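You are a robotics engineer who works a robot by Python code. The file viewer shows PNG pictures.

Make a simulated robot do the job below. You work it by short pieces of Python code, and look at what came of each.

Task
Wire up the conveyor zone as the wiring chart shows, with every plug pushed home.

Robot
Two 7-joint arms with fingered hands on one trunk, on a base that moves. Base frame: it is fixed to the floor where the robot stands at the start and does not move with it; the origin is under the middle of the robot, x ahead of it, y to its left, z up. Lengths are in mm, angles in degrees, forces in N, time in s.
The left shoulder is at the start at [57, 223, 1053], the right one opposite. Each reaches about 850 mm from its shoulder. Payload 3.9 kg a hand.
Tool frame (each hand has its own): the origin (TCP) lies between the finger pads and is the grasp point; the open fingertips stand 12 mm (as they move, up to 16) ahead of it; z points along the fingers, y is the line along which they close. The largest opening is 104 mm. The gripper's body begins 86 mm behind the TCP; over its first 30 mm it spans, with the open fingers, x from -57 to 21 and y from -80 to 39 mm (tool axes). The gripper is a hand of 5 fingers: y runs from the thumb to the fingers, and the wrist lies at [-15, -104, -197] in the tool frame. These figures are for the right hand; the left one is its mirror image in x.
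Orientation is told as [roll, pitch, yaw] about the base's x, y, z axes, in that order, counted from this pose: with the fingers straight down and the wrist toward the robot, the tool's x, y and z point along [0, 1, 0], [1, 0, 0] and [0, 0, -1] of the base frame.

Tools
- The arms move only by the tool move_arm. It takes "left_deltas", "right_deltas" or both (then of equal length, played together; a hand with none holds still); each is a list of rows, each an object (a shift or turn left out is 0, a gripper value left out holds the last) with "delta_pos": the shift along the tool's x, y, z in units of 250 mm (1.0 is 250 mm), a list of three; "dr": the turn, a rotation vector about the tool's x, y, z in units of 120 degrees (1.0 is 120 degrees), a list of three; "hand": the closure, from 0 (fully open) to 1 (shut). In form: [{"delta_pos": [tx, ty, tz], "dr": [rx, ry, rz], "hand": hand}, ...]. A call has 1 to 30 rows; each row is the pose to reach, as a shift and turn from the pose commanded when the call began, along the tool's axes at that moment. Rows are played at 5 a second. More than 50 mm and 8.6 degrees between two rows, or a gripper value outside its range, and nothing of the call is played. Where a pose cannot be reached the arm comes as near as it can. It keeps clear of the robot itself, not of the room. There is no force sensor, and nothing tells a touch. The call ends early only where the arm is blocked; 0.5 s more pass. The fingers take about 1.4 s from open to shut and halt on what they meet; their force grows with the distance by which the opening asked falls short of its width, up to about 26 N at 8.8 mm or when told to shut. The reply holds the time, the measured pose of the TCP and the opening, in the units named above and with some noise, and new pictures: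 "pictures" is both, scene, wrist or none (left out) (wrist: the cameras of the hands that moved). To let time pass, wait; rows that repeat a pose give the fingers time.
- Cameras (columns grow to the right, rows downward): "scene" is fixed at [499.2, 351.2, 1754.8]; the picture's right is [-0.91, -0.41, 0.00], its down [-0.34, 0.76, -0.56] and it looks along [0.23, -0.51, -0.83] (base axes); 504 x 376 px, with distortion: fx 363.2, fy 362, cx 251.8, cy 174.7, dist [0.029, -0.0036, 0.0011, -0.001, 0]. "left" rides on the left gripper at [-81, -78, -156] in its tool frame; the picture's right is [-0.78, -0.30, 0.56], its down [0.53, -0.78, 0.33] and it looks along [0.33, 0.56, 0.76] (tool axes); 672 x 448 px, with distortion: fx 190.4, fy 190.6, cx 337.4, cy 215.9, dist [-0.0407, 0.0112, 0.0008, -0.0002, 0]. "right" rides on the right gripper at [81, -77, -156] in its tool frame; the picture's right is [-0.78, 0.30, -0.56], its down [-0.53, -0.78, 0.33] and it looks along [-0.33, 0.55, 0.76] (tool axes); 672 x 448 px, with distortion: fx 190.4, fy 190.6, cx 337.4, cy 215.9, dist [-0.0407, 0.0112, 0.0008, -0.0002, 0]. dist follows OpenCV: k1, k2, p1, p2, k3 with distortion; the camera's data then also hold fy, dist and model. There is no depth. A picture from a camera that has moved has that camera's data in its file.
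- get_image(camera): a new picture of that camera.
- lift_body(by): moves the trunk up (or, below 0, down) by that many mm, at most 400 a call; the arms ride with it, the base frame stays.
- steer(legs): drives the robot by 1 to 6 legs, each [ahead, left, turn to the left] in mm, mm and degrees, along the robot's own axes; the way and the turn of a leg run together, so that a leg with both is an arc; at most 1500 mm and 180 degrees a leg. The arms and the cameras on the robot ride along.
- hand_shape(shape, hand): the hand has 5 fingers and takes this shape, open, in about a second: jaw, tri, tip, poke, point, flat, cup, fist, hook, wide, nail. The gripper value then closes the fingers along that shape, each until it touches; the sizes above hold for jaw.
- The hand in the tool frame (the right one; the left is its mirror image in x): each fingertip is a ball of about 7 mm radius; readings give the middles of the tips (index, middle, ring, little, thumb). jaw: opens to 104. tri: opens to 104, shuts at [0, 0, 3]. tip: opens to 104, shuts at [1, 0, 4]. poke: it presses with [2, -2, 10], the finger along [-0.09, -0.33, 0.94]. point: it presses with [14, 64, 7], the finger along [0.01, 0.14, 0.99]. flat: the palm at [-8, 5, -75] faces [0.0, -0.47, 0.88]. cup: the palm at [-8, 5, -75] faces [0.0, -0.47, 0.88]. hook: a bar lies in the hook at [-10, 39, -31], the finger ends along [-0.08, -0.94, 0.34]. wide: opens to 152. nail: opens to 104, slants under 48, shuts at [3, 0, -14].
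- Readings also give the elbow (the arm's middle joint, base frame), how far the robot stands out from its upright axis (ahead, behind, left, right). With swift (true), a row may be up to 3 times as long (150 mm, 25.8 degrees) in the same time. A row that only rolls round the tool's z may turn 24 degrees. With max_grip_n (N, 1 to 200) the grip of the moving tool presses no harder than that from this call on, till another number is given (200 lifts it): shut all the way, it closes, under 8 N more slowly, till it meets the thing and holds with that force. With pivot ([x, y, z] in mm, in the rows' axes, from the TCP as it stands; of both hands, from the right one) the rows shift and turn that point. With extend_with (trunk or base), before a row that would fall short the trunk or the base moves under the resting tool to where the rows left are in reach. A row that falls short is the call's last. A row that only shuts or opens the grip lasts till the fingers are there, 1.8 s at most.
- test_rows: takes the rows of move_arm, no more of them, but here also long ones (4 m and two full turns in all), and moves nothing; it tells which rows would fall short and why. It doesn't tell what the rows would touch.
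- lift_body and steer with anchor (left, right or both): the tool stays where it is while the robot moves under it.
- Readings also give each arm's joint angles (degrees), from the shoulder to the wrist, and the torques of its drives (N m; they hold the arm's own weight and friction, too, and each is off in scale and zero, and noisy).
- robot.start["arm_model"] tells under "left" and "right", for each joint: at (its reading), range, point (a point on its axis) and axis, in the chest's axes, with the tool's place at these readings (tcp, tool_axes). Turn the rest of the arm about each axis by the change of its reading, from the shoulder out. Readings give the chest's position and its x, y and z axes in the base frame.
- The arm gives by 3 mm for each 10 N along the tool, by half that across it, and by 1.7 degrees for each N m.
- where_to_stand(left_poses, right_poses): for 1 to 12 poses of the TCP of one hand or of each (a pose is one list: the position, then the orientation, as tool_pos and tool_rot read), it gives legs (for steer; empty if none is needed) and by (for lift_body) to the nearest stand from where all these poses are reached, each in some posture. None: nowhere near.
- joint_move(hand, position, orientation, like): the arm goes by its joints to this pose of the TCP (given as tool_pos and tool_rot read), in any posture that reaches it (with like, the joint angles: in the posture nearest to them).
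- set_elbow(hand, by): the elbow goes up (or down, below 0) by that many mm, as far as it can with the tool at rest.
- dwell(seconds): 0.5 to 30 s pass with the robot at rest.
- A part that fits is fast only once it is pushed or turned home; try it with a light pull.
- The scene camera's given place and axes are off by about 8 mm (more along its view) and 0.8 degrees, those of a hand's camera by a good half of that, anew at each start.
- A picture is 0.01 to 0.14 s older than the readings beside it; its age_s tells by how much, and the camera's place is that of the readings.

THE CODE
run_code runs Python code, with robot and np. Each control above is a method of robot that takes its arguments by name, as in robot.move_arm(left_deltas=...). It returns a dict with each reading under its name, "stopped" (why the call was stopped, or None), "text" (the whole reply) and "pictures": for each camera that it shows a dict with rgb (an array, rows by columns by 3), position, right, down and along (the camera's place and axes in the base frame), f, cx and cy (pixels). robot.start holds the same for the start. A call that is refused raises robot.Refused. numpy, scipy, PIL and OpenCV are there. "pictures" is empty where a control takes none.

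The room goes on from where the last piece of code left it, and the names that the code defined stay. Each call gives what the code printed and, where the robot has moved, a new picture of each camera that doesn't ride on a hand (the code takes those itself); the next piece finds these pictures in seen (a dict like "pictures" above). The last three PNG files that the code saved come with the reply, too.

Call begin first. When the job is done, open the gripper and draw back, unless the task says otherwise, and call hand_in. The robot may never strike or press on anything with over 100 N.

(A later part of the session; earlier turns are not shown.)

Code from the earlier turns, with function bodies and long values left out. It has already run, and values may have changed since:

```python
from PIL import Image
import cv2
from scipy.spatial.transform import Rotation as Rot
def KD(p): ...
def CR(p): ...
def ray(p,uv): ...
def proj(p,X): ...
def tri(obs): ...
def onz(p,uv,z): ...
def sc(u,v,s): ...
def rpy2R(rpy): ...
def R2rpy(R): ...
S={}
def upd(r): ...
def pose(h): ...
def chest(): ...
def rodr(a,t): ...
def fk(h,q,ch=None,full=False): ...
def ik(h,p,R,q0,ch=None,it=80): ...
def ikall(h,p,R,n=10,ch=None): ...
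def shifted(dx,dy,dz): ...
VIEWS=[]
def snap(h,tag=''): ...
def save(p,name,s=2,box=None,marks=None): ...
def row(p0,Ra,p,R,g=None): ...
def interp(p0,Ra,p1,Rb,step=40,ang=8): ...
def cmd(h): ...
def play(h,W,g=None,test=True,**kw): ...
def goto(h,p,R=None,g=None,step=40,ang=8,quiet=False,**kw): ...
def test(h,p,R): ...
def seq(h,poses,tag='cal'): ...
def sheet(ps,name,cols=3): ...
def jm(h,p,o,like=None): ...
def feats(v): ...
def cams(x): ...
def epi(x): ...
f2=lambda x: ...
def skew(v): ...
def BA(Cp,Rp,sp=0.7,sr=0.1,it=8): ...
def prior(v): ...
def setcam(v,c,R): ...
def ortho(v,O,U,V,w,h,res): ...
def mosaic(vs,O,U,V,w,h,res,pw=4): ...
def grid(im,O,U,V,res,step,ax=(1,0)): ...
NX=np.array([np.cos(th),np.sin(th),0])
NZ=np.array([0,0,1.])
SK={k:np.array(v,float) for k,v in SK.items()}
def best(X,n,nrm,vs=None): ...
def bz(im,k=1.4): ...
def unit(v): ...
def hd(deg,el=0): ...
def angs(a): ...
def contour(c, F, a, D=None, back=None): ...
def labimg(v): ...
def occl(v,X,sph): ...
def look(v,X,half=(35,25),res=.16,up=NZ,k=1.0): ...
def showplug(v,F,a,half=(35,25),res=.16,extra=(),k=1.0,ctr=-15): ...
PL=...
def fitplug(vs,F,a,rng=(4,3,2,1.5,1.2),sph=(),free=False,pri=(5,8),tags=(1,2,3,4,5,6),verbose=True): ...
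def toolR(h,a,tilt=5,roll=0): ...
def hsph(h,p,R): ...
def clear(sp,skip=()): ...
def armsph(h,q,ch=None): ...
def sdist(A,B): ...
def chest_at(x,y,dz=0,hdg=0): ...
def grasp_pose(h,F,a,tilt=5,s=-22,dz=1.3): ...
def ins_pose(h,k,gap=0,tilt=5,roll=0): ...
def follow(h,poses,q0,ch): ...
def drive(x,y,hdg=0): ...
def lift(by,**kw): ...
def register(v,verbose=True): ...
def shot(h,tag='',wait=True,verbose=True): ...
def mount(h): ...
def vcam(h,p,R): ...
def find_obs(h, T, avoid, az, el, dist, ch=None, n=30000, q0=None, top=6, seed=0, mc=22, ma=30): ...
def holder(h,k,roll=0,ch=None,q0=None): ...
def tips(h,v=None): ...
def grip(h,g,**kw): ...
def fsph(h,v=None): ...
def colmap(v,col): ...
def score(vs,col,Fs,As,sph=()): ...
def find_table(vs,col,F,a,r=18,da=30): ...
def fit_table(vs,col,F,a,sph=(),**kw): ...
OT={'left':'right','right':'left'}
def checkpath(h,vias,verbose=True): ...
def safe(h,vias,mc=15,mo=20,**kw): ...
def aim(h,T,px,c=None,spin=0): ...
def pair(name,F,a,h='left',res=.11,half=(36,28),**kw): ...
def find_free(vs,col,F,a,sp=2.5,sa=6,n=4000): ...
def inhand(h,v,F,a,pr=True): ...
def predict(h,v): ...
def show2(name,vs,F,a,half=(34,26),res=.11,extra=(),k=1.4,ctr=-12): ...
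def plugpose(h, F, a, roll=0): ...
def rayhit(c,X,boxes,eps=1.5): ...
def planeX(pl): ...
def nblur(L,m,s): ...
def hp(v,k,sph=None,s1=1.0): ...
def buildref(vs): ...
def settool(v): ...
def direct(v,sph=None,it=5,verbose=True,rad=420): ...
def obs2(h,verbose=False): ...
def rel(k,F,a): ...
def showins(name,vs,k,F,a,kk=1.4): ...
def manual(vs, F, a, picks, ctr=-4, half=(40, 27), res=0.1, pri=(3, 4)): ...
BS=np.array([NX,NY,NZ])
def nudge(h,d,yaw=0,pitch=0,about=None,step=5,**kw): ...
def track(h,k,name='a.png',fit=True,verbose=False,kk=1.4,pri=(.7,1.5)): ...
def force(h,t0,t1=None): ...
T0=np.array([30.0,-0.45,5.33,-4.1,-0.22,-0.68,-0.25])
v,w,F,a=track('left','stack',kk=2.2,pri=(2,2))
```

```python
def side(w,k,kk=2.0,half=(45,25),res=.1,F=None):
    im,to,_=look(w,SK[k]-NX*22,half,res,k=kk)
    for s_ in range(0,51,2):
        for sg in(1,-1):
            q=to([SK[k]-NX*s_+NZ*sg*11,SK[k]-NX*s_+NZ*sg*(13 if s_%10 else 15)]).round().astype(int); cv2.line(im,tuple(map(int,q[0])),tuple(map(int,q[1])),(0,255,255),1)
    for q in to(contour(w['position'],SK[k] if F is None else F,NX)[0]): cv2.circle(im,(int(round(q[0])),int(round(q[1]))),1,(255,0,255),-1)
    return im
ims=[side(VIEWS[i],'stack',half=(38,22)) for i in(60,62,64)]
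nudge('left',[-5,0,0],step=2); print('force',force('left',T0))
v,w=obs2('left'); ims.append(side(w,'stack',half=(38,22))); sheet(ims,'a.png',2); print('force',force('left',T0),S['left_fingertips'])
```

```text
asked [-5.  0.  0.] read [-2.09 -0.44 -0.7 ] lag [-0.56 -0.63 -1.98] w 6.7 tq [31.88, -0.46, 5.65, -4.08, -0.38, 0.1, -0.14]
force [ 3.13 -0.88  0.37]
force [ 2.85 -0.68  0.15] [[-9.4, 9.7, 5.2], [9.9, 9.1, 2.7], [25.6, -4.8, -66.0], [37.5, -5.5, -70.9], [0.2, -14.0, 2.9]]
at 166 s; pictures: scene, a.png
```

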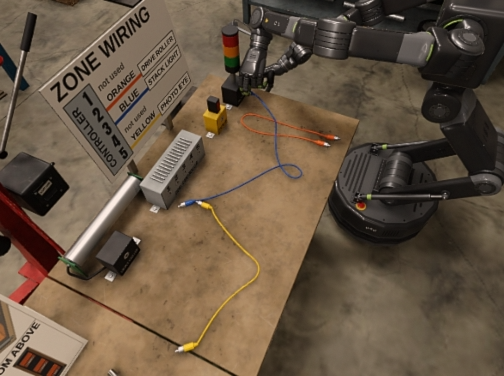

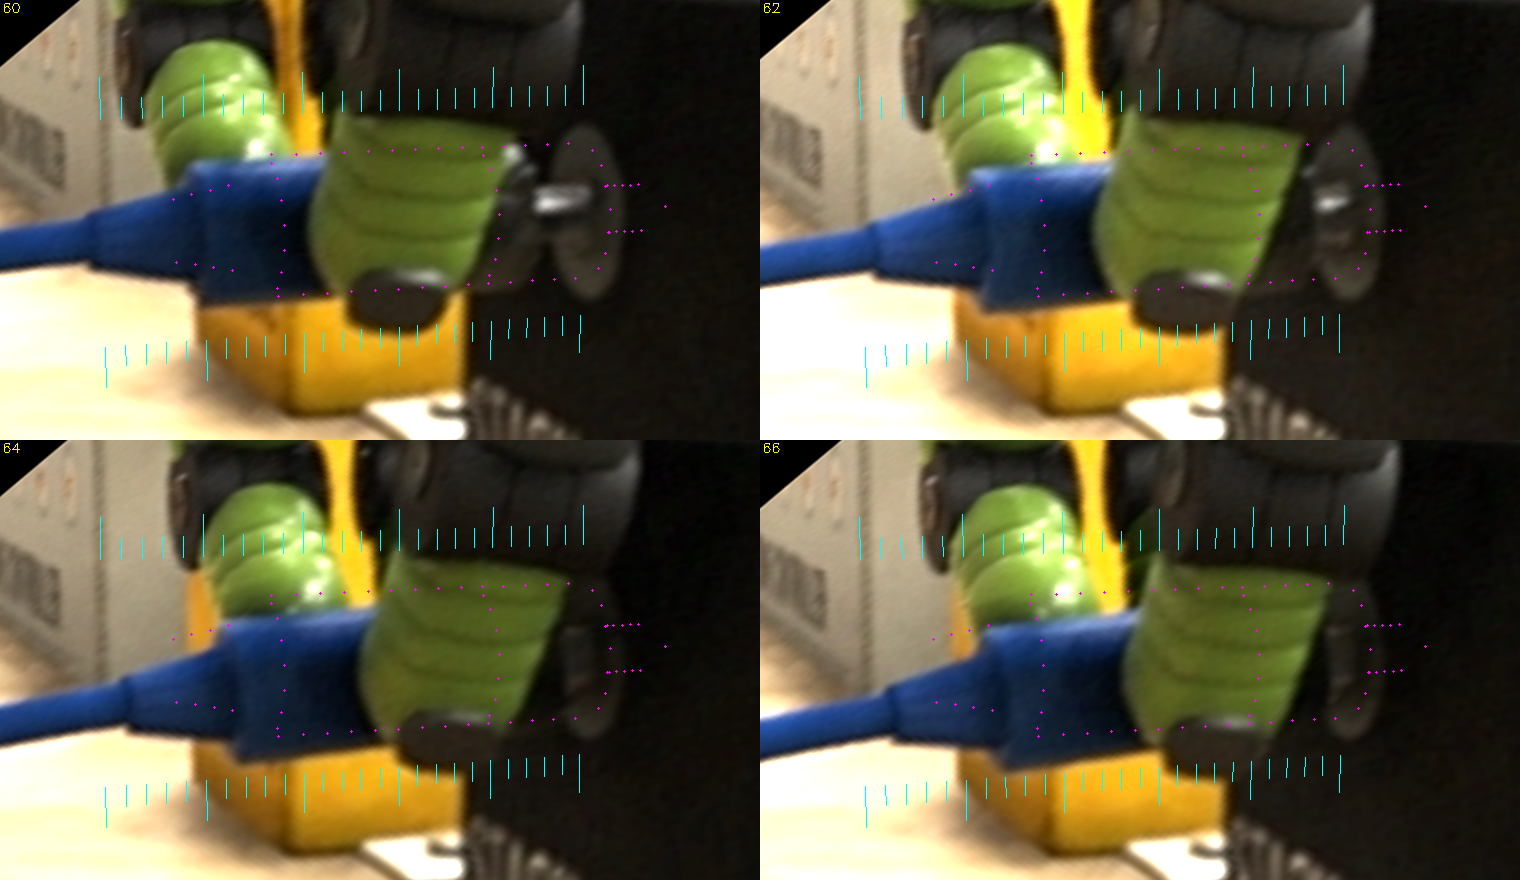

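```python
nudge('left',[-1,0,2.5],step=1.5); print('force',force('left',T0))
grip('left',0.77); T0=np.array(S['left_joint torques'])
v,w=obs2('left'); print(T0,'tool',BS@(v['vp']-SK['stack']),(BS@(tips('left',v)-SK['stack']).T).T)
sheet([showplug(v,SK['stack']-NX*3.8,NX,(38,22),.1,k=1.8),side(w,'stack',half=(38,22))],'a.png',2)
```

```text
asked [-1.   0.   2.5] read [-0.48 -0.81  3.  ] lag [-0.14 -1.44 -1.38] w 6.7 tq [33.77, 0.53, 5.3, -4.86, -0.72, -0.69, -0.16]
force [1.24 0.88 4.2 ]
width 23.2 [[-8.8, 20.0, 3.4], [7.9, 18.4, 3.9], [-0.8, -20.5, 2.1]]
[30.49 -0.32  4.89 -4.22 -0.23 -0.63 -0.25] tool [-21.22   0.5    9.07] [[-14.08  21.42   8.28]
 [-30.62  18.57   7.82]
 [-18.89 -19.4    4.19]]
at 168 s; pictures: scene, a.png
```

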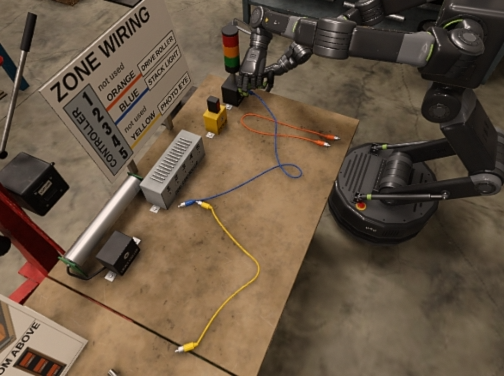

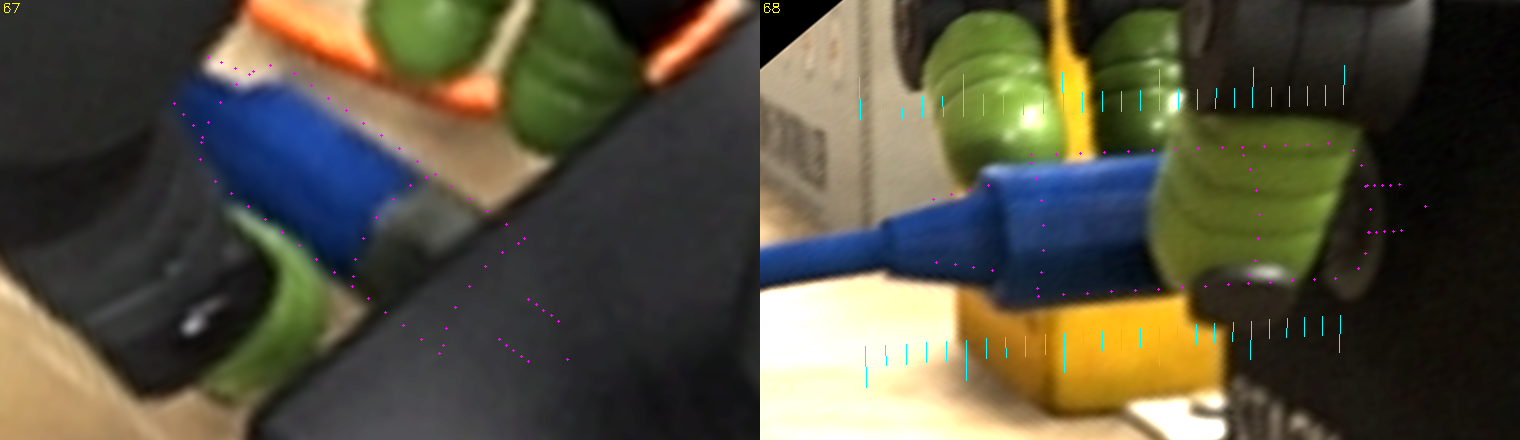

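```python
def place(h,pt,R,n=2,tol=.6):
    # bring the TCP to pt by the hand camera's registration
    offs=VIEWS[[i for i,x in enumerate(VIEWS) if x['cam']==h][-1]]['vp']-cmd(h)[0]
    for i in range(n):
        goto(h,pt-offs,R,step=6,ang=3,quiet=True)
        v=shot(h,verbose=False); direct(v,armsph(OT[h],S[OT[h]+'_joint angles']),it=6,verbose=False)
        e=v['vp']-pt; print('place err',BS@e,'rot',Rot.from_matrix(v['vR']@R.T).as_rotvec(degrees=True)); offs=offs+e
        if np.abs(e).max()<tol: break
    return v
R=toolR('left',NX,3,8); pt=SK['stack']+NX*(-3.8-23)+NZ*-.7-R@[0,-1.2,2.7]
v=place('left',pt,R); T0=np.array(S['left_joint torques'])
grip('left',1.0,max_grip_n=20); print('force',force('left',T0))
v,w=obs2('left'); ims=[side(w,'stack',half=(38,22))]
for i in range(3):
    nudge('left',[3,0,0],step=1.5); print('force',force('left',T0))
    w=shot('right',verbose=False); direct(w,armsph('left',S['left_joint angles']),verbose=False); ims.append(side(w,'stack',half=(38,22)))
sheet(ims,'a.png',2)
```

```text
place err [-1.1  -0.72  0.22] rot [-0.41  0.03  0.11]
place err [-0.41  0.17 -0.25] rot [-0.42 -0.01  0.07]
width 7.7 [[-8.3, 9.3, 3.8], [8.3, 8.8, 3.5], [0.4, -13.7, 2.9]]
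force [0.89 0.31 0.99]
asked [ 3. -0.  0.] read [ 1.61 -0.57 -0.7 ] lag [-2.06 -0.75 -0.03] w 5.5 tq [32.34, -1.77, 7.14, -5.57, -1.15, 0.8, -0.04]
force [ 7.91 -0.86  1.09]
asked [ 3. -0.  0.] read [-0.05  2.7   0.5 ] lag [-5.11  1.85  0.37] w 5.2 tq [34.14, -2.34, 8.01, -6.47, -1.79, 1.85, 0.08]
force [13.35 -1.32  1.28]
asked [ 3. -0.  0.] read [ 6.35 -2.67  0.4 ] lag [-1.65 -0.92  0.67] w 5.8 tq [34.47, -1.58, 7.49, -5.46, -1.59, 1.49, 0.11]
force [11.12 -1.36  1.98]
at 176 s; pictures: scene, a.png
```

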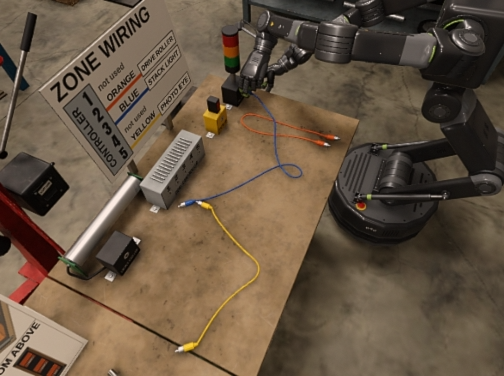

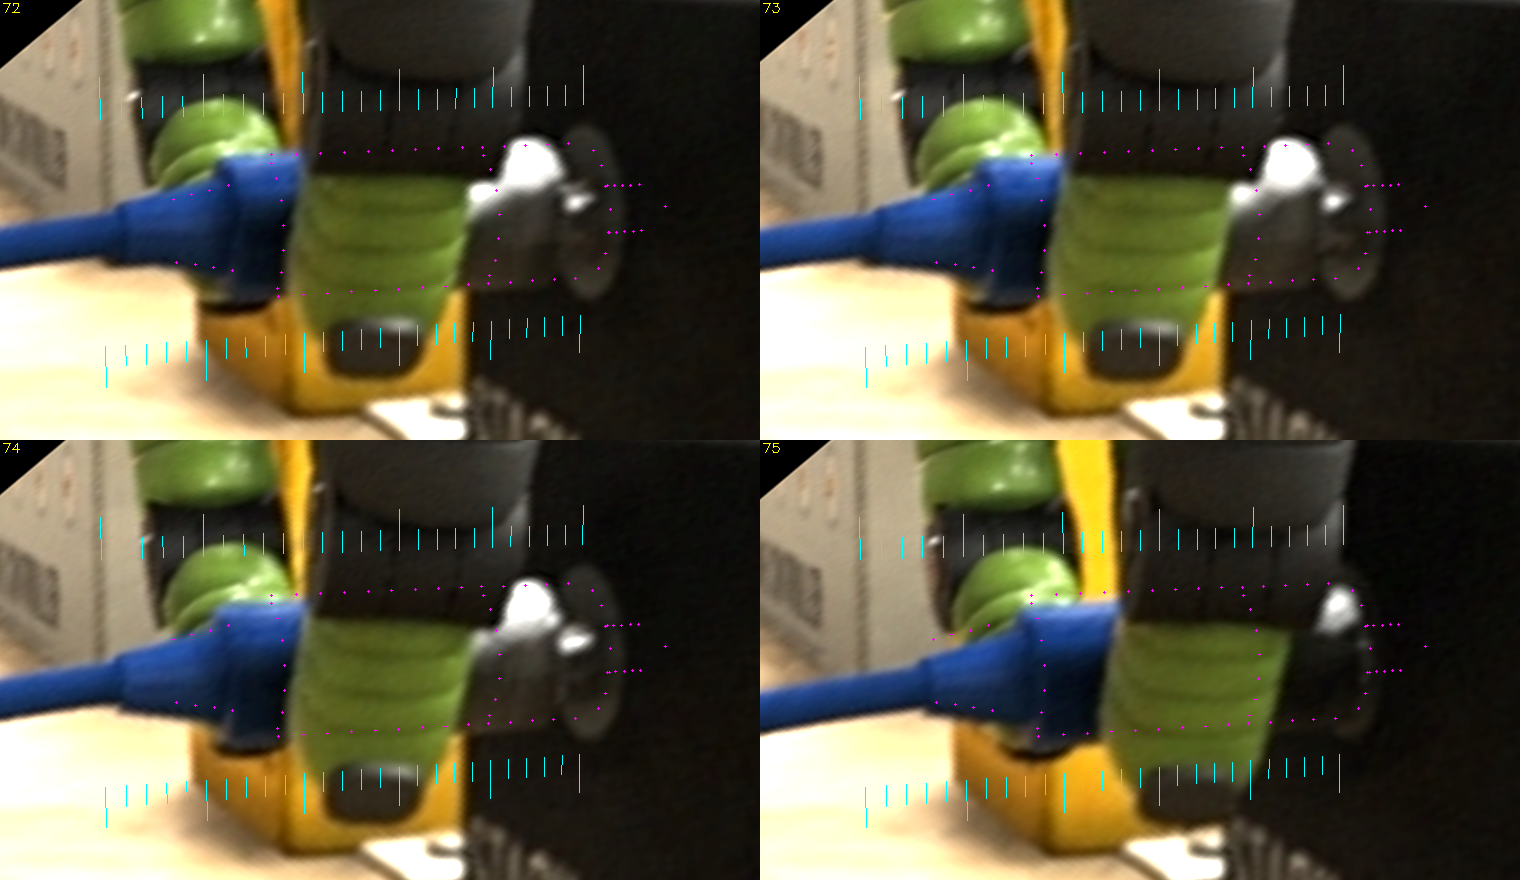

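```python
def sideshot(h,k):
    w=shot(OT[h],verbose=False); direct(w,armsph(h,S[h+'_joint angles']),verbose=False); return side(w,k,half=(38,22))
ims=[]
for d in (2.5,2,-7,-3):
    nudge('left',[d,0,0],step=1.5); print('force',force('left',T0)); ims.append(sideshot('left','stack'))
sheet(ims,'a.png',2)
```

```text
asked [2.5 0.  0. ] read [-1.63  1.27 -1.5 ] lag [-5.88  0.25 -0.63] w 5.8 tq [34.34, -1.88, 7.65, -7.28, -2.08, 1.98, 0.15]
force [15.02  0.25  0.9 ]
asked [ 2. -0.  0.] read [ 0.3  -0.09 -0.1 ] lag [-7.57  0.05 -0.83] w 5.9 tq [35.33, -2.13, 8.26, -7.66, -2.43, 2.48, 0.24]
force [17.71 -0.09  1.39]
asked [-7.  0.  0.] read [ 1.04 -1.78 -0.3 ] lag [ 0.46 -1.82 -1.13] w 5.9 tq [33.16, -0.39, 6.43, -5.14, -1.18, 0.48, 0.0]
force [6.6  0.28 1.9 ]
asked [-3.  0.  0.] read [-2.31  0.35  0.9 ] lag [ 0.96 -1.47 -0.13] w 5.9 tq [31.79, 0.4, 5.92, -4.44, -0.6, -0.64, -0.16]
force [1.   0.73 2.65]
at 181 s; pictures: scene, a.png
```

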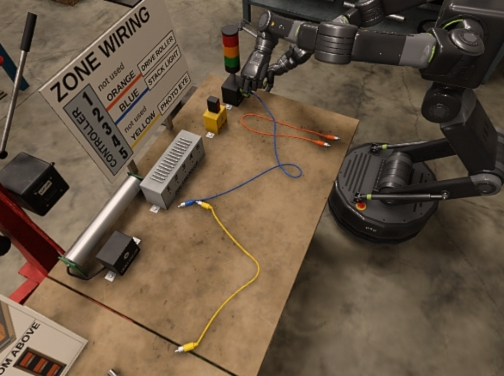

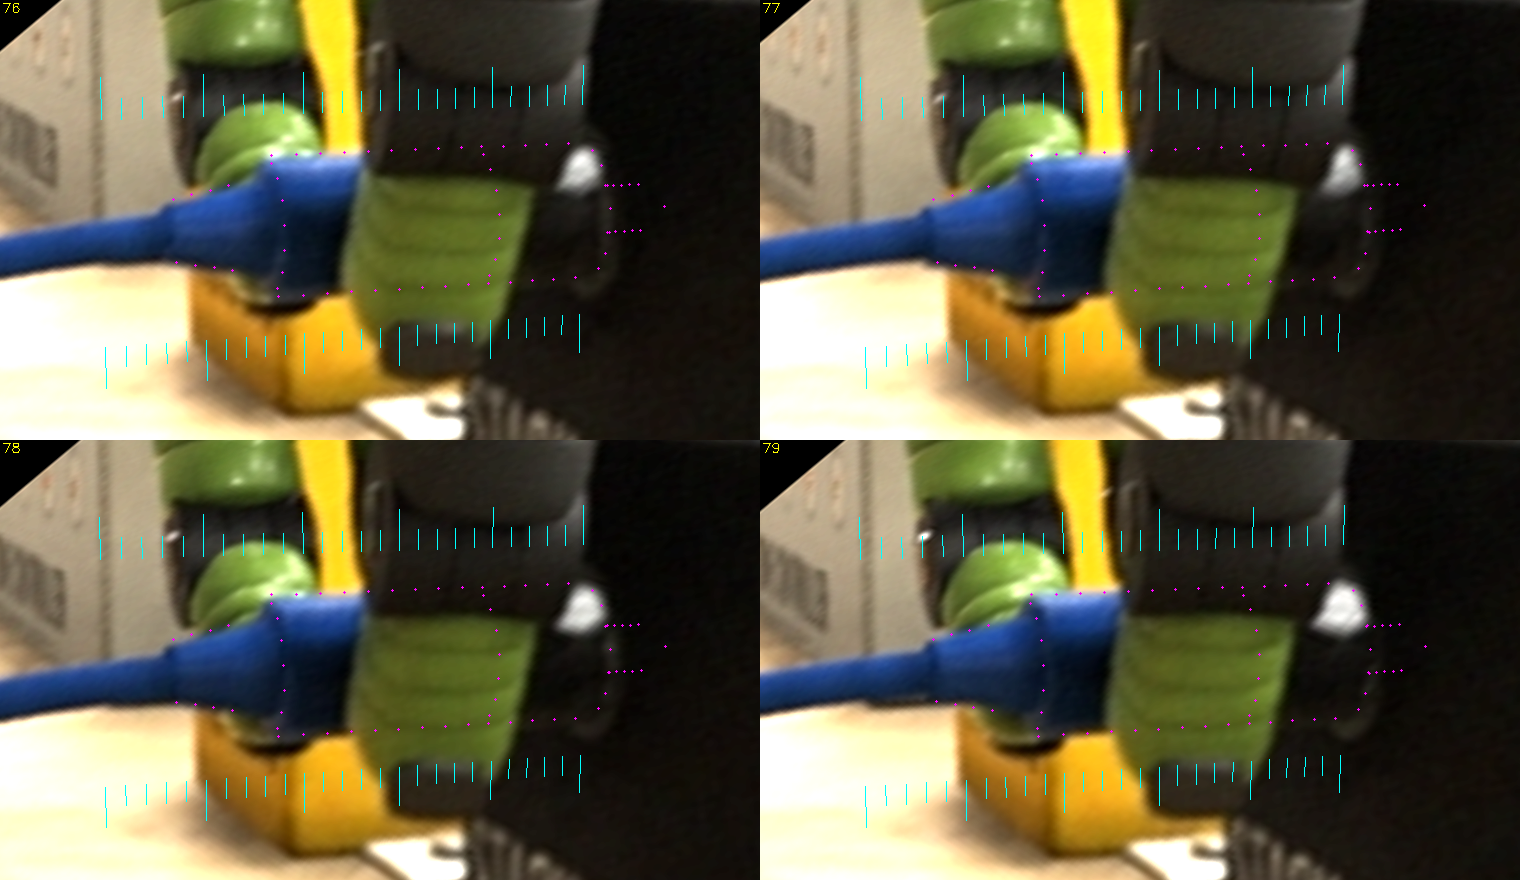

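```python
nudge('left',[-2.5,0,-0.5],step=1.5); print('force',force('left',T0)); ims=[sideshot('left','stack')]
nudge('left',[2,0,0],step=2); print('force',force('left',T0))
grip('left',0.75)
nudge('left',[-6,0,30],step=10); nudge('left',[-60,0,50],step=25)
w=shot('right',verbose=False); direct(w,armsph('left',S['left_joint angles']),verbose=False); ims.append(side(w,'stack',half=(38,22)))
v=shot('left'); direct(v,armsph('right',S['right_joint angles']))
sheet(ims,'a.png',2); save(v,'b.png')
```

```text
asked [-2.5 -0.  -0.5] read [-2.18 -0.94 -1.1 ] lag [ 1.17 -2.42 -0.63] w 5.7 tq [28.93, 1.1, 4.87, -3.87, -0.27, -1.44, -0.23]
force [-2.45  2.33  0.53]
asked [ 2. -0.  0.] read [0.19 0.3  0.2 ] lag [-0.73 -2.22 -0.73] w 6.1 tq [29.75, 0.32, 4.77, -4.91, -0.46, -1.22, -0.3]
force [-0.91  2.65  0.93]
width 26.2 [[-9.0, 20.0, 4.7], [8.9, 20.1, 4.4], [0.5, -20.7, 1.9]]
asked [-6.  0. 30.] read [-5.08 -0.9  30.5 ] lag [ 0.75 -1.41  0.77] w 26.2 tq [29.83, -0.01, 5.74, -3.48, -0.2, -0.71, -0.31]
asked [-60.  -0.  50.] read [-59.73   1.    50.3 ] lag [ 1.02 -0.41  1.07] w 26.2 tq [25.63, -1.7, 6.23, -3.99, -0.1, -0.77, -0.33]
reg 82 left n 11 inl 6 near 3 corr [-1.62 -0.85  0.22 -0.06 -0.01  0.12] sd [1.13 1.09 0.9 ] tcp diff [-1.67 -1.    0.75]
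direct 82 left [('table', 10072, 0.78)] corr [-1.33 -0.39  0.19 -0.1   0.04  0.01] last [-0.  0. -0.] sd [0.36 0.35 0.36] tcp diff [-1.33 -0.69  0.6 ]
at 188 s; pictures: scene, a.png, b.png
```

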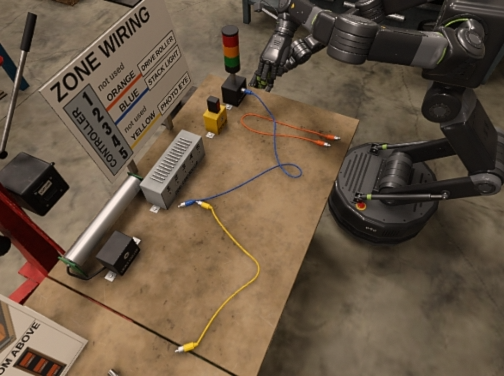

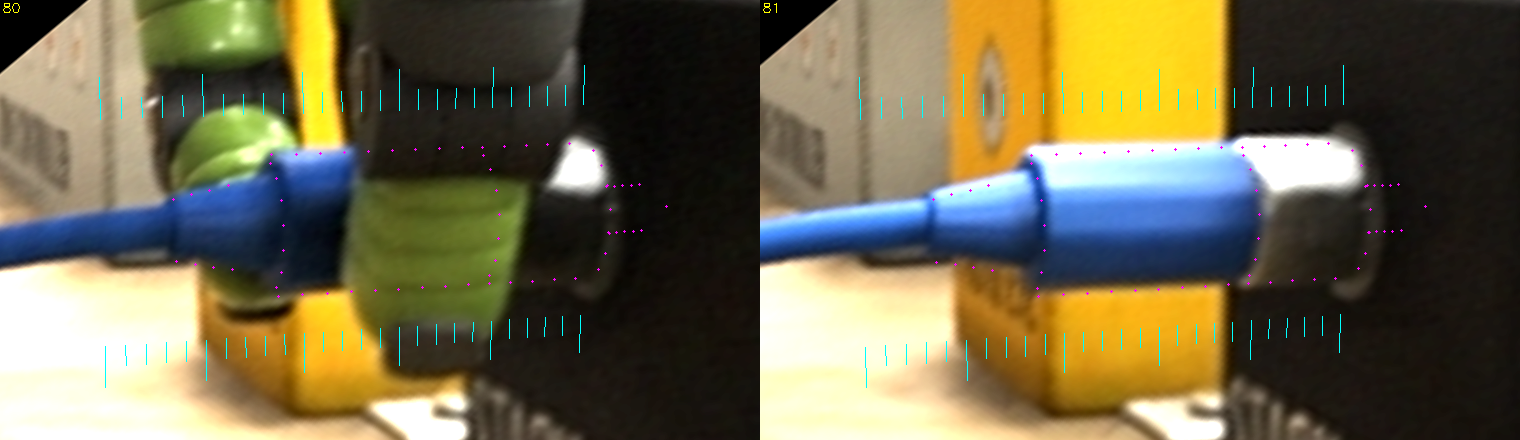

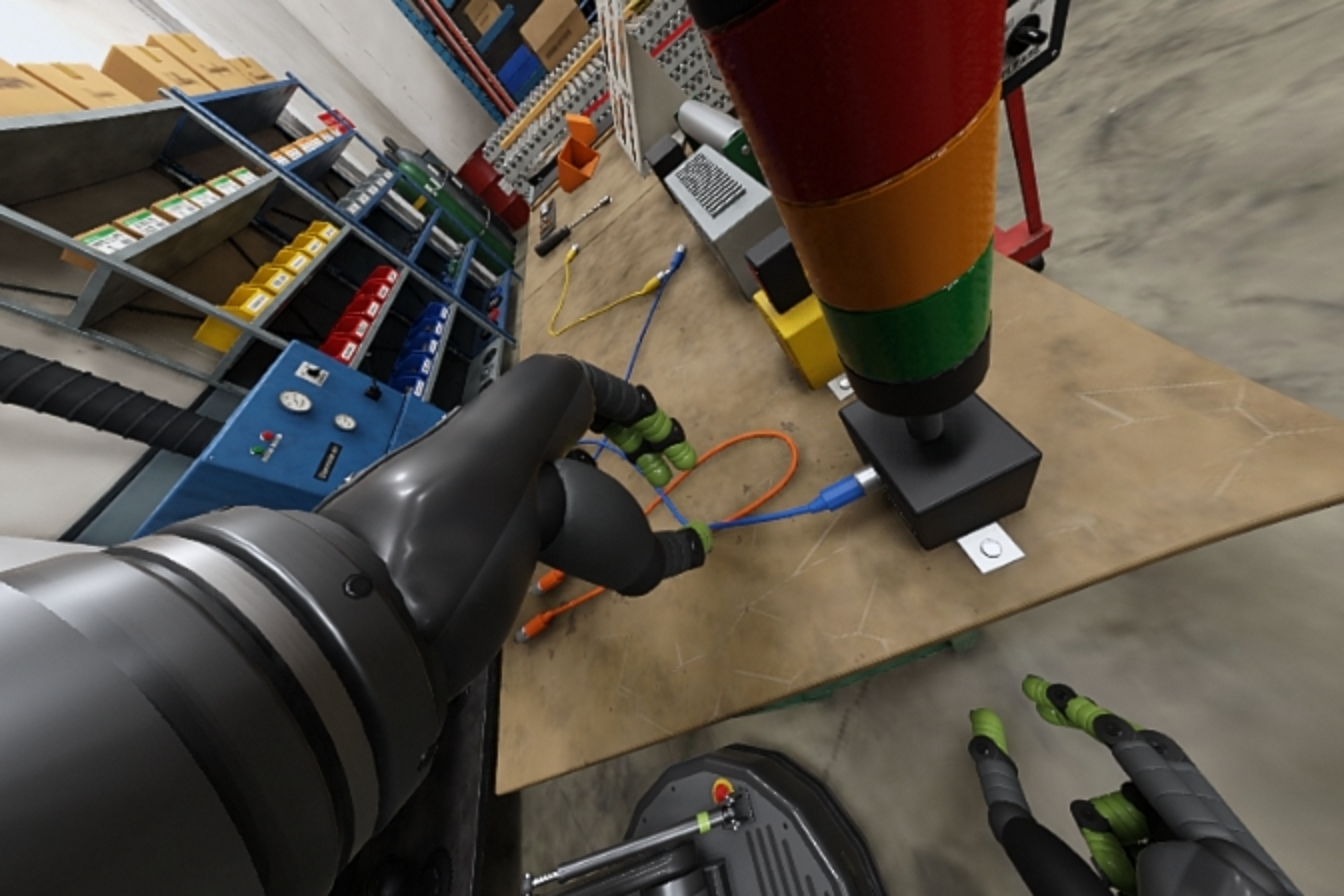

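```python
p,R=cmd('right')
safe('right',[(p+[-60,-220,80],R),([780,-1020,1130],rpy2R([0,-15,-15]))])
p,R=cmd('left')
safe('left',[(p+[-80,0,60],R),([770,-560,1130],rpy2R([0,-15,10]))],mc=10)
drive(250,-830); drive(250,-60)
v=shot('left'); w=shot('right',wait=False)
save(v,'a.png');save(w,'b.png')
```

```text
path n 16 env (66.3, 'trestle') other 139 margin 13 ikerr 0.0 q [ 112.   49.  -80.  127.   61. -102.   85.] | every row is in reach
right [780.7, -1018.8, 1129.9] [-0.1, -15.2, -14.9] q [ 106.   47.  -74.  126.   59. -105.   83.] [574.0, -1282.6, 1209.9]
path n 13 env (79.8, 'tower') other 163 margin 5 ikerr 0.0 q [ 135.   66. -107.  129.   67.  -81.   74.] | every row is in reach
left [769.0, -560.9, 1130.2] [-0.3, -15.3, 9.9] q [ 142.   65. -114.  130.   68.  -78.   75.] [457.8, -316.0, 1259.7]
base [244.0, -825.1, -0.2] [696.5, -556.4, 1128.4] [707.1, -1015.3, 1129.6]
base [253.7, -56.5, -0.2] [697.0, 217.9, 1128.8] [710.2, -239.6, 1131.0]
reg 83 left n 229 inl 211 near 16 corr [ 0.01 -1.14  0.03  0.03  0.03  0.06] sd [0.13 0.17 0.14] tcp diff [ 0.5  -0.26  0.86]
reg 84 right n 642 inl 568 near 10 corr [-0.59 -0.89 -0.55  0.05 -0.07  0.04] sd [0.09 0.07 0.08] tcp diff [ 0.29 -0.79  0.06]
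at 203 s; pictures: scene, a.png, b.png
```

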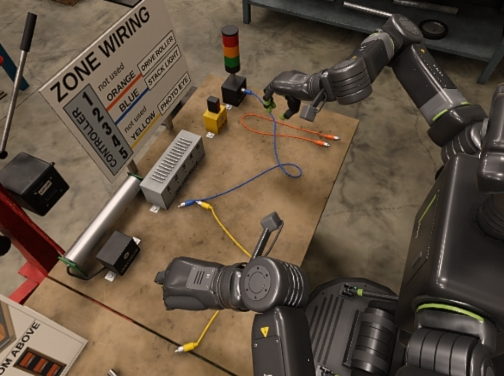

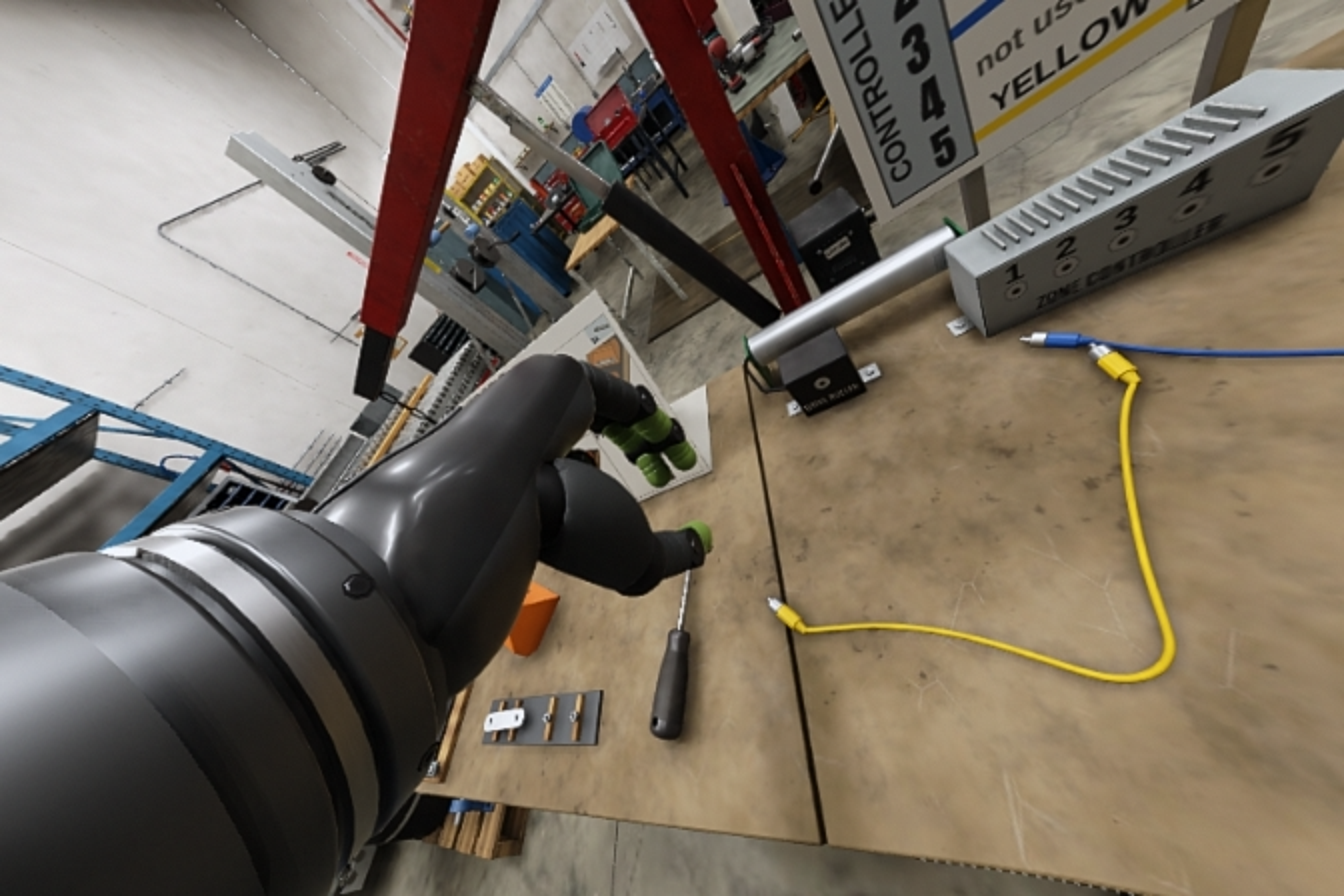

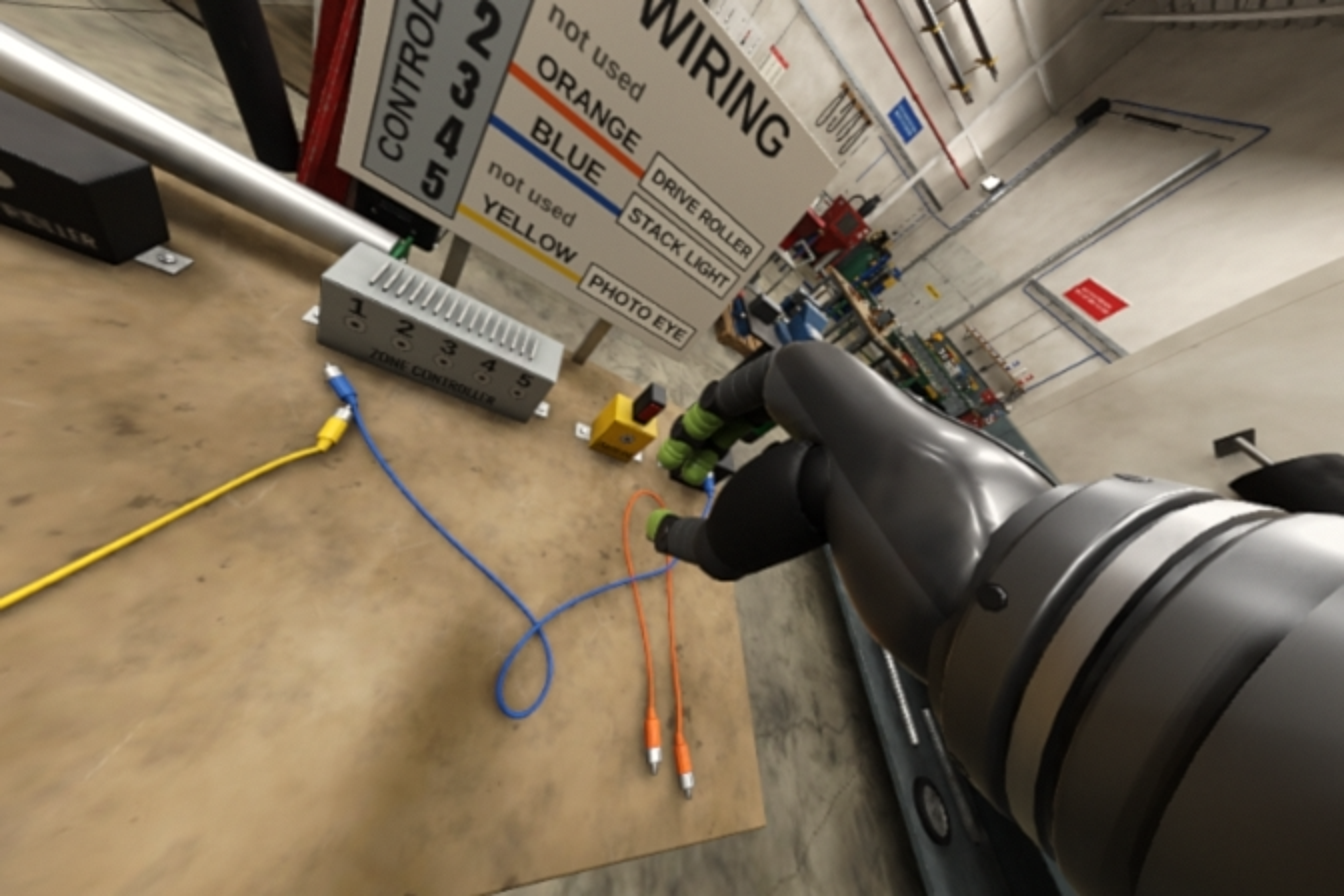

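```python
def guess(v,tip,tail,s=2):
    A=onz(v,sc(*tip,s),867);B=onz(v,sc(*tail,s),867);a=unit(A-B);return A-a*9,a
PL['bl_b']=fit_table([v,w],'bl',*guess(v,(1021,340),(1085,340)),r=6,da=15)
PL['ye_a']=fit_table([v,w],'ye',*guess(v,(1090,345),(1137,380)),r=6,da=15)
PL['ye_b']=fit_table([v],'ye',*guess(v,(768,597),(804,630)),r=6,da=15)
PL['or_a']=fit_table([w],'or',*guess(w,(655,774),(652,712)),r=6,da=15)
PL['or_b']=fit_table([w],'or',*guess(w,(690,799),(680,737)),r=6,da=15)
def topview(vs,name='top.png',marks=True):
    O=[1010,380,864]; im=mosaic(vs,O,[0,-1,0],[-1,0,0],1370,720,0.7); im=grid(im,O,[0,-1,0],[-1,0,0],.7,50); Image.fromarray(im).save(name)
topview([v,w])
```

```text
coarse [910.58 -36.83 867.  ] 43.82865854037928 25.2
fine [909.63 -36.33 866.47] [44.92 -3.2 ]
coarse [868.82 -64.94 867.  ] -3.342100307904758 23.7
fine [867.9  -63.62 867.5 ] [-0.91 -1.15]
coarse [722.44 290.35 867.  ] 44.98977991609054 22.1
fine [724.3  290.52 867.  ] [41.62  0.  ]
coarse [ 593.86 -414.15  867.  ] -172.72602372339358 24.7
fine [ 594.05 -414.07  867.  ] [-175.99    0.  ]
coarse [ 571.65 -454.08  867.  ] -165.46658823314866 24.4
fine [ 572.31 -452.87  867.  ] [-170.17    0.  ]
at 203 s; pictures: top.png
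```

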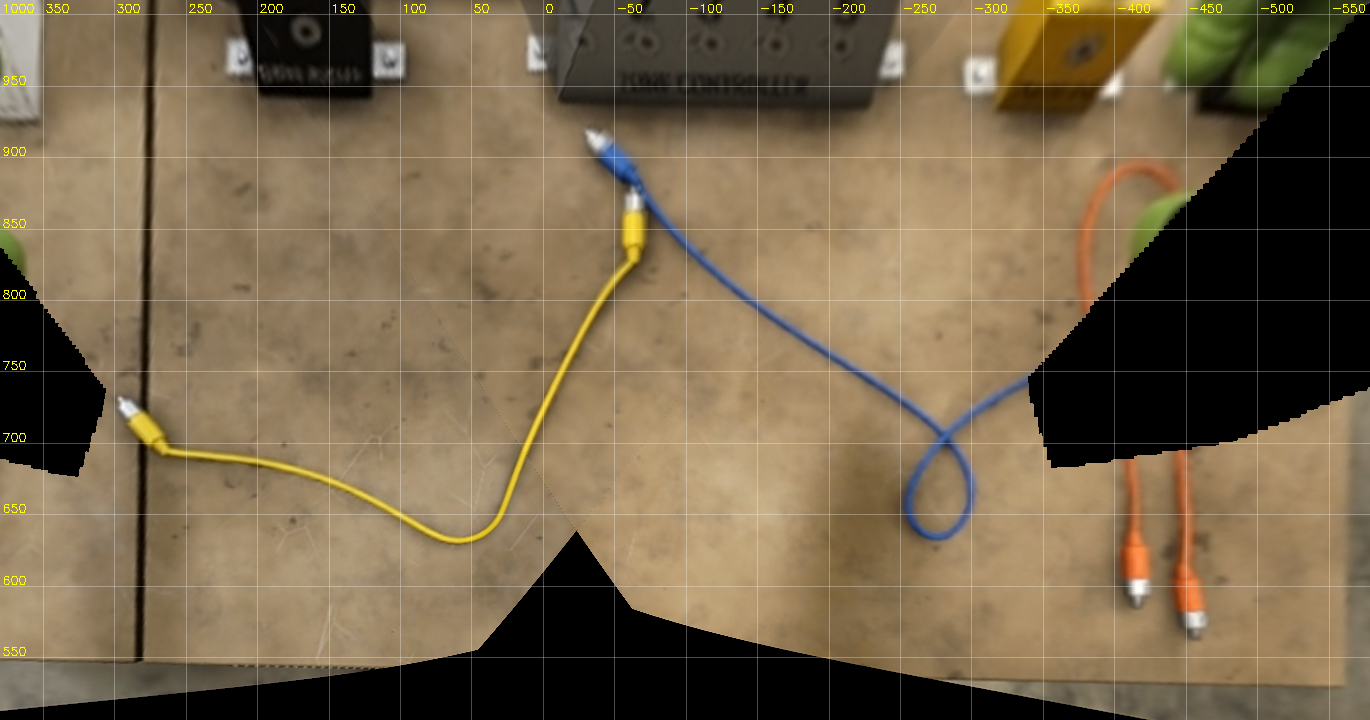

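```python
for hh in ['right','left']:
    for hg in [45,35,25]:
        F=PL['bl_b'][0]-PL['bl_b'][1]*21+hd(hg)*21
        print(hh,hg,clear(hsph(hh,*grasp_pose(hh,F,hd(hg),0,-21,2)),['table']))
qr=S['right_joint angles'];print(qr)
for by in [120,200]:
    print(by,follow('right',[grasp_pose('right',*PL['ye_a'],0,-21,2)],qr,chest_at(275,by)),follow('right',[grasp_pose('right',*PL['bl_b'],0,-21,2),ins_pose('right','c3',50,0),ins_pose('right','c3',0,3)],qr,chest_at(275,by)))
for by in [-150,-80,0]:
    print(by,follow('right',[ins_pose('right','photo',50,0),ins_pose('right','photo',0,3)],[100,20,-110,70,80,-100,136],chest_at(320,by)))
```

```text
right 45 (-5.3, 'ctrl')
right 35 (-1.6, 'ctrl')
right 25 (2.9, 'ctrl')
left 45 (-12.5, 'ctrl')
left 35 (-6.9, 'ctrl')
left 25 (-0.5, 'ctrl')
[106.5, 47.2, -74.1, 126.2, 58.8, -105.3, 83.0]
120 [([98, 13, -116, 64, 82, -98, 141], 16, 0)] [([89, 23, -98, 74, 52, -86, 102], 29, 0), ([100, 19, -113, 63, 79, -101, 133], 14, 0), ([97, 12, -112, 46, 76, -96, 125], 18, 0)]
200 [([98, 24, -115, 70, 77, -97, 136], 18, 0)] [([87, 33, -94, 78, 49, -83, 95], 32, 0), ([99, 29, -108, 66, 71, -100, 126], 15, 0), ([97, 22, -109, 49, 70, -94, 120], 20, 0)]
-150 [([107, 18, -121, 77, 89, -98, 146], 16, 0), ([104, 14, -119, 64, 85, -97, 139], 18, 0)]
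-80 [([107, 28, -120, 81, 83, -98, 141], 17, 0), ([104, 23, -118, 69, 79, -96, 135], 19, 0)]
0 [([106, 39, -118, 82, 75, -97, 133], 17, 0), ([102, 33, -115, 69, 73, -94, 128], 21, 0)]
at 203 s; pictures: none, as the robot has not moved
```

```python
def regd(h,verbose=False,wait=True):
    v=shot(h,wait=wait,verbose=False); direct(v,armsph(OT[h],S[OT[h]+'_joint angles']),it=6,verbose=verbose); return v
def hover(h,key,up=45,hg=None):
    F,a=PL[key]; a2=a if hg is None else hd(hg); gp,gR=grasp_pose(h,F-a*21+a2*21,a2,0,-21,1.6)
    p,R=cmd(h); top=gp+[-20,0,max(130,up)]
    safe(h,[(top,gR),(gp+[0,0,up],gR)],mc=5,g=0.76)
    v=regd(h,True); PL[key]=fit_table([v],key[:2],F,a,sph=fsph(h,v),r=6,da=10)
    Image.fromarray(showplug(v,*PL[key],(50,36),.125,extra=tips(h,v),k=1.3)).save('a.png'); return v
drive(270,170)
v=hover('right','ye_a'); save(v,'b.png')
```

```text
base [273.5, 167.6, 0.1] [720.8, 440.7, 1129.1] [733.1, -17.1, 1131.2]
path n 13 env (46.3, 'table') other 173 margin 8 ikerr 0.0 q [ 106.   18. -122.   68.   87.  -96.  136.] | every row is in reach
right [847.9, -63.3, 915.7] [0.1, 0.1, -91.0] q [ 103.   20. -116.   69.   82. -100.  137.] [608.5, -150.4, 1199.9]
direct 85 right [('table', 23712, 0.72)] corr [ 0.87 -1.16  0.49  0.16 -0.19 -0.01] last [-0.01 -0.02  0.03] sd [0.13 0.14 0.1 ] tcp diff [ 1.15 -1.47  0.89]
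coarse [869.4  -63.62 867.  ] -0.9125181423475318 23.7
fine [869.02 -64.62 867.  ] [-1.2  0. ]
at 209 s; pictures: scene, a.png, b.png
```

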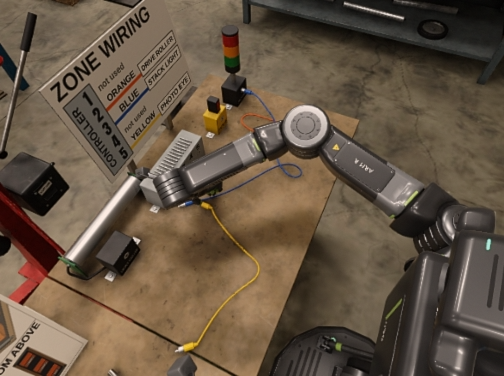

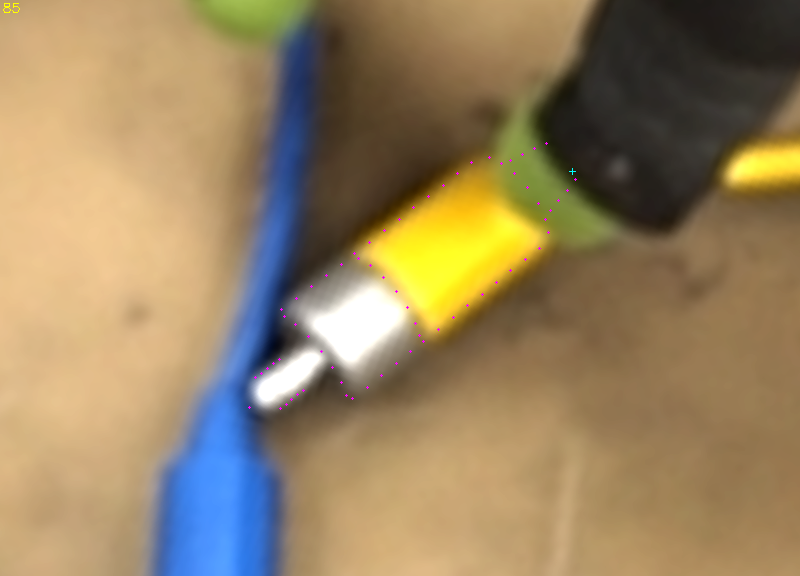

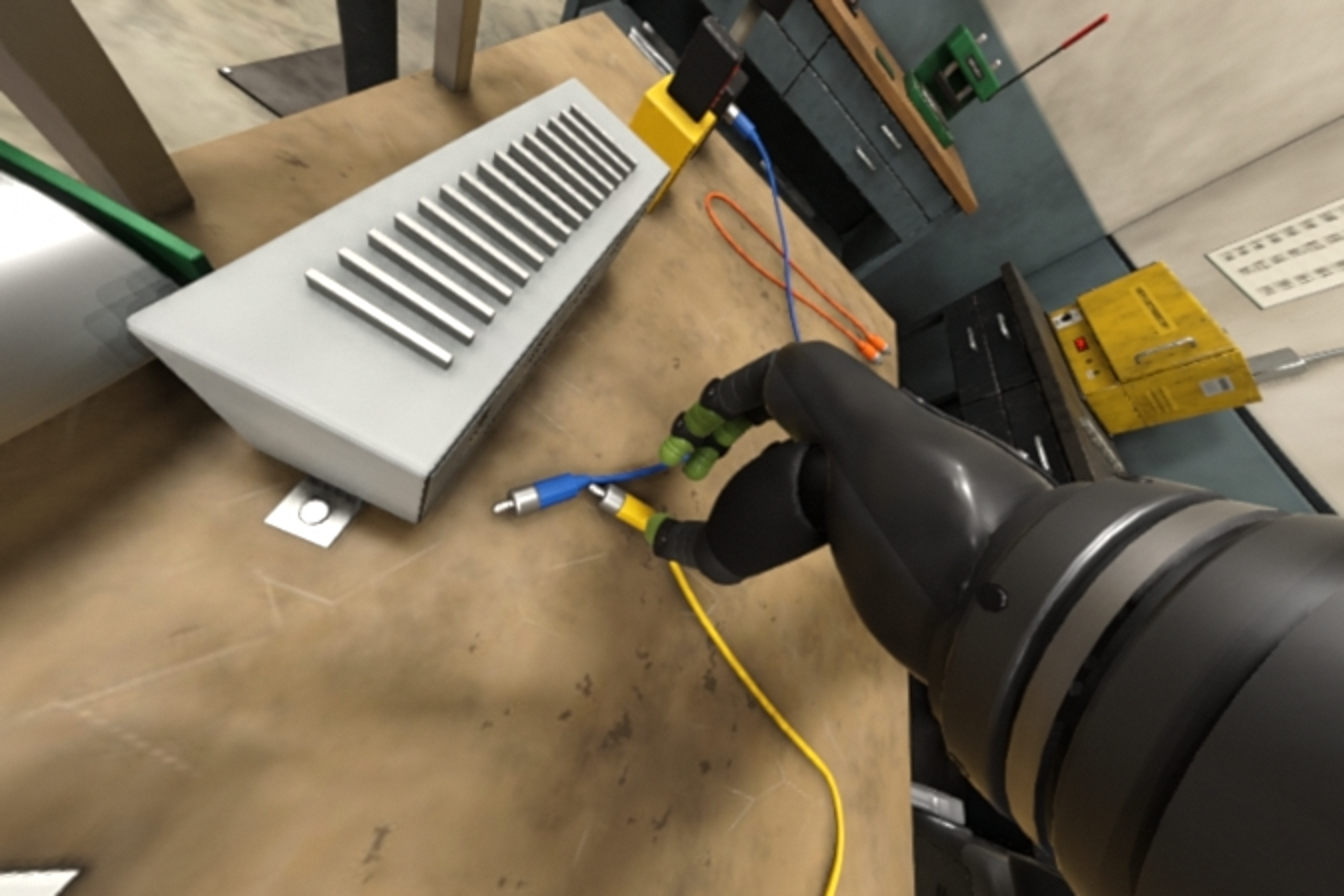

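```python
h='right'
gp,gR=grasp_pose(h,*PL['ye_a'],0,-21,1.6)
v=place(h,gp+[0,0,14],gR,n=1)
v=place(h,gp+[0,0,6],gR,n=1); print(S['right_width'])
im1=showplug(v,*PL['ye_a'],(50,36),.125,extra=tips(h,v),k=1.3)
nudge(h,[-2,15,0],step=4)
v=regd(h,True); PL['ye_a']=fit_table([v],'ye',PL['ye_a'][0]+[0,9,0],PL['ye_a'][1],sph=fsph(h,v),r=8,da=15)
sheet([im1,showplug(v,*PL['ye_a'],(50,36),.125,extra=tips(h,v),k=1.3)],'a.png',2); print(v['vp'])
```

```text
place err [ 0.95 -0.66  0.38] rot [ 0.31 -0.28  0.08]
place err [0.04 0.36 0.01] rot [ 0.31 -0.32  0.1 ]
24.2
asked [-2. 15.  0.] read [-2.11 15.36  0.9 ] lag [ 1.17 -0.3  -0.73] w 24.3 tq [19.69, -0.11, 4.69, -1.96, -0.44, -0.53, -0.02]
direct 88 right [('table', 21396, 0.71)] corr [ 1.42 -0.48  1.13  0.15 -0.19  0.03] last [-0.   -0.01  0.02] sd [0.11 0.09 0.09] tcp diff [ 2.69 -1.01  1.32]
coarse [868.49 -54.81 867.  ] 3.804341778450117 25.0
fine [868.4  -54.76 867.  ] [2.2 0. ]
[846.29 -48.71 877.72]
at 215 s; pictures: scene, a.png
```

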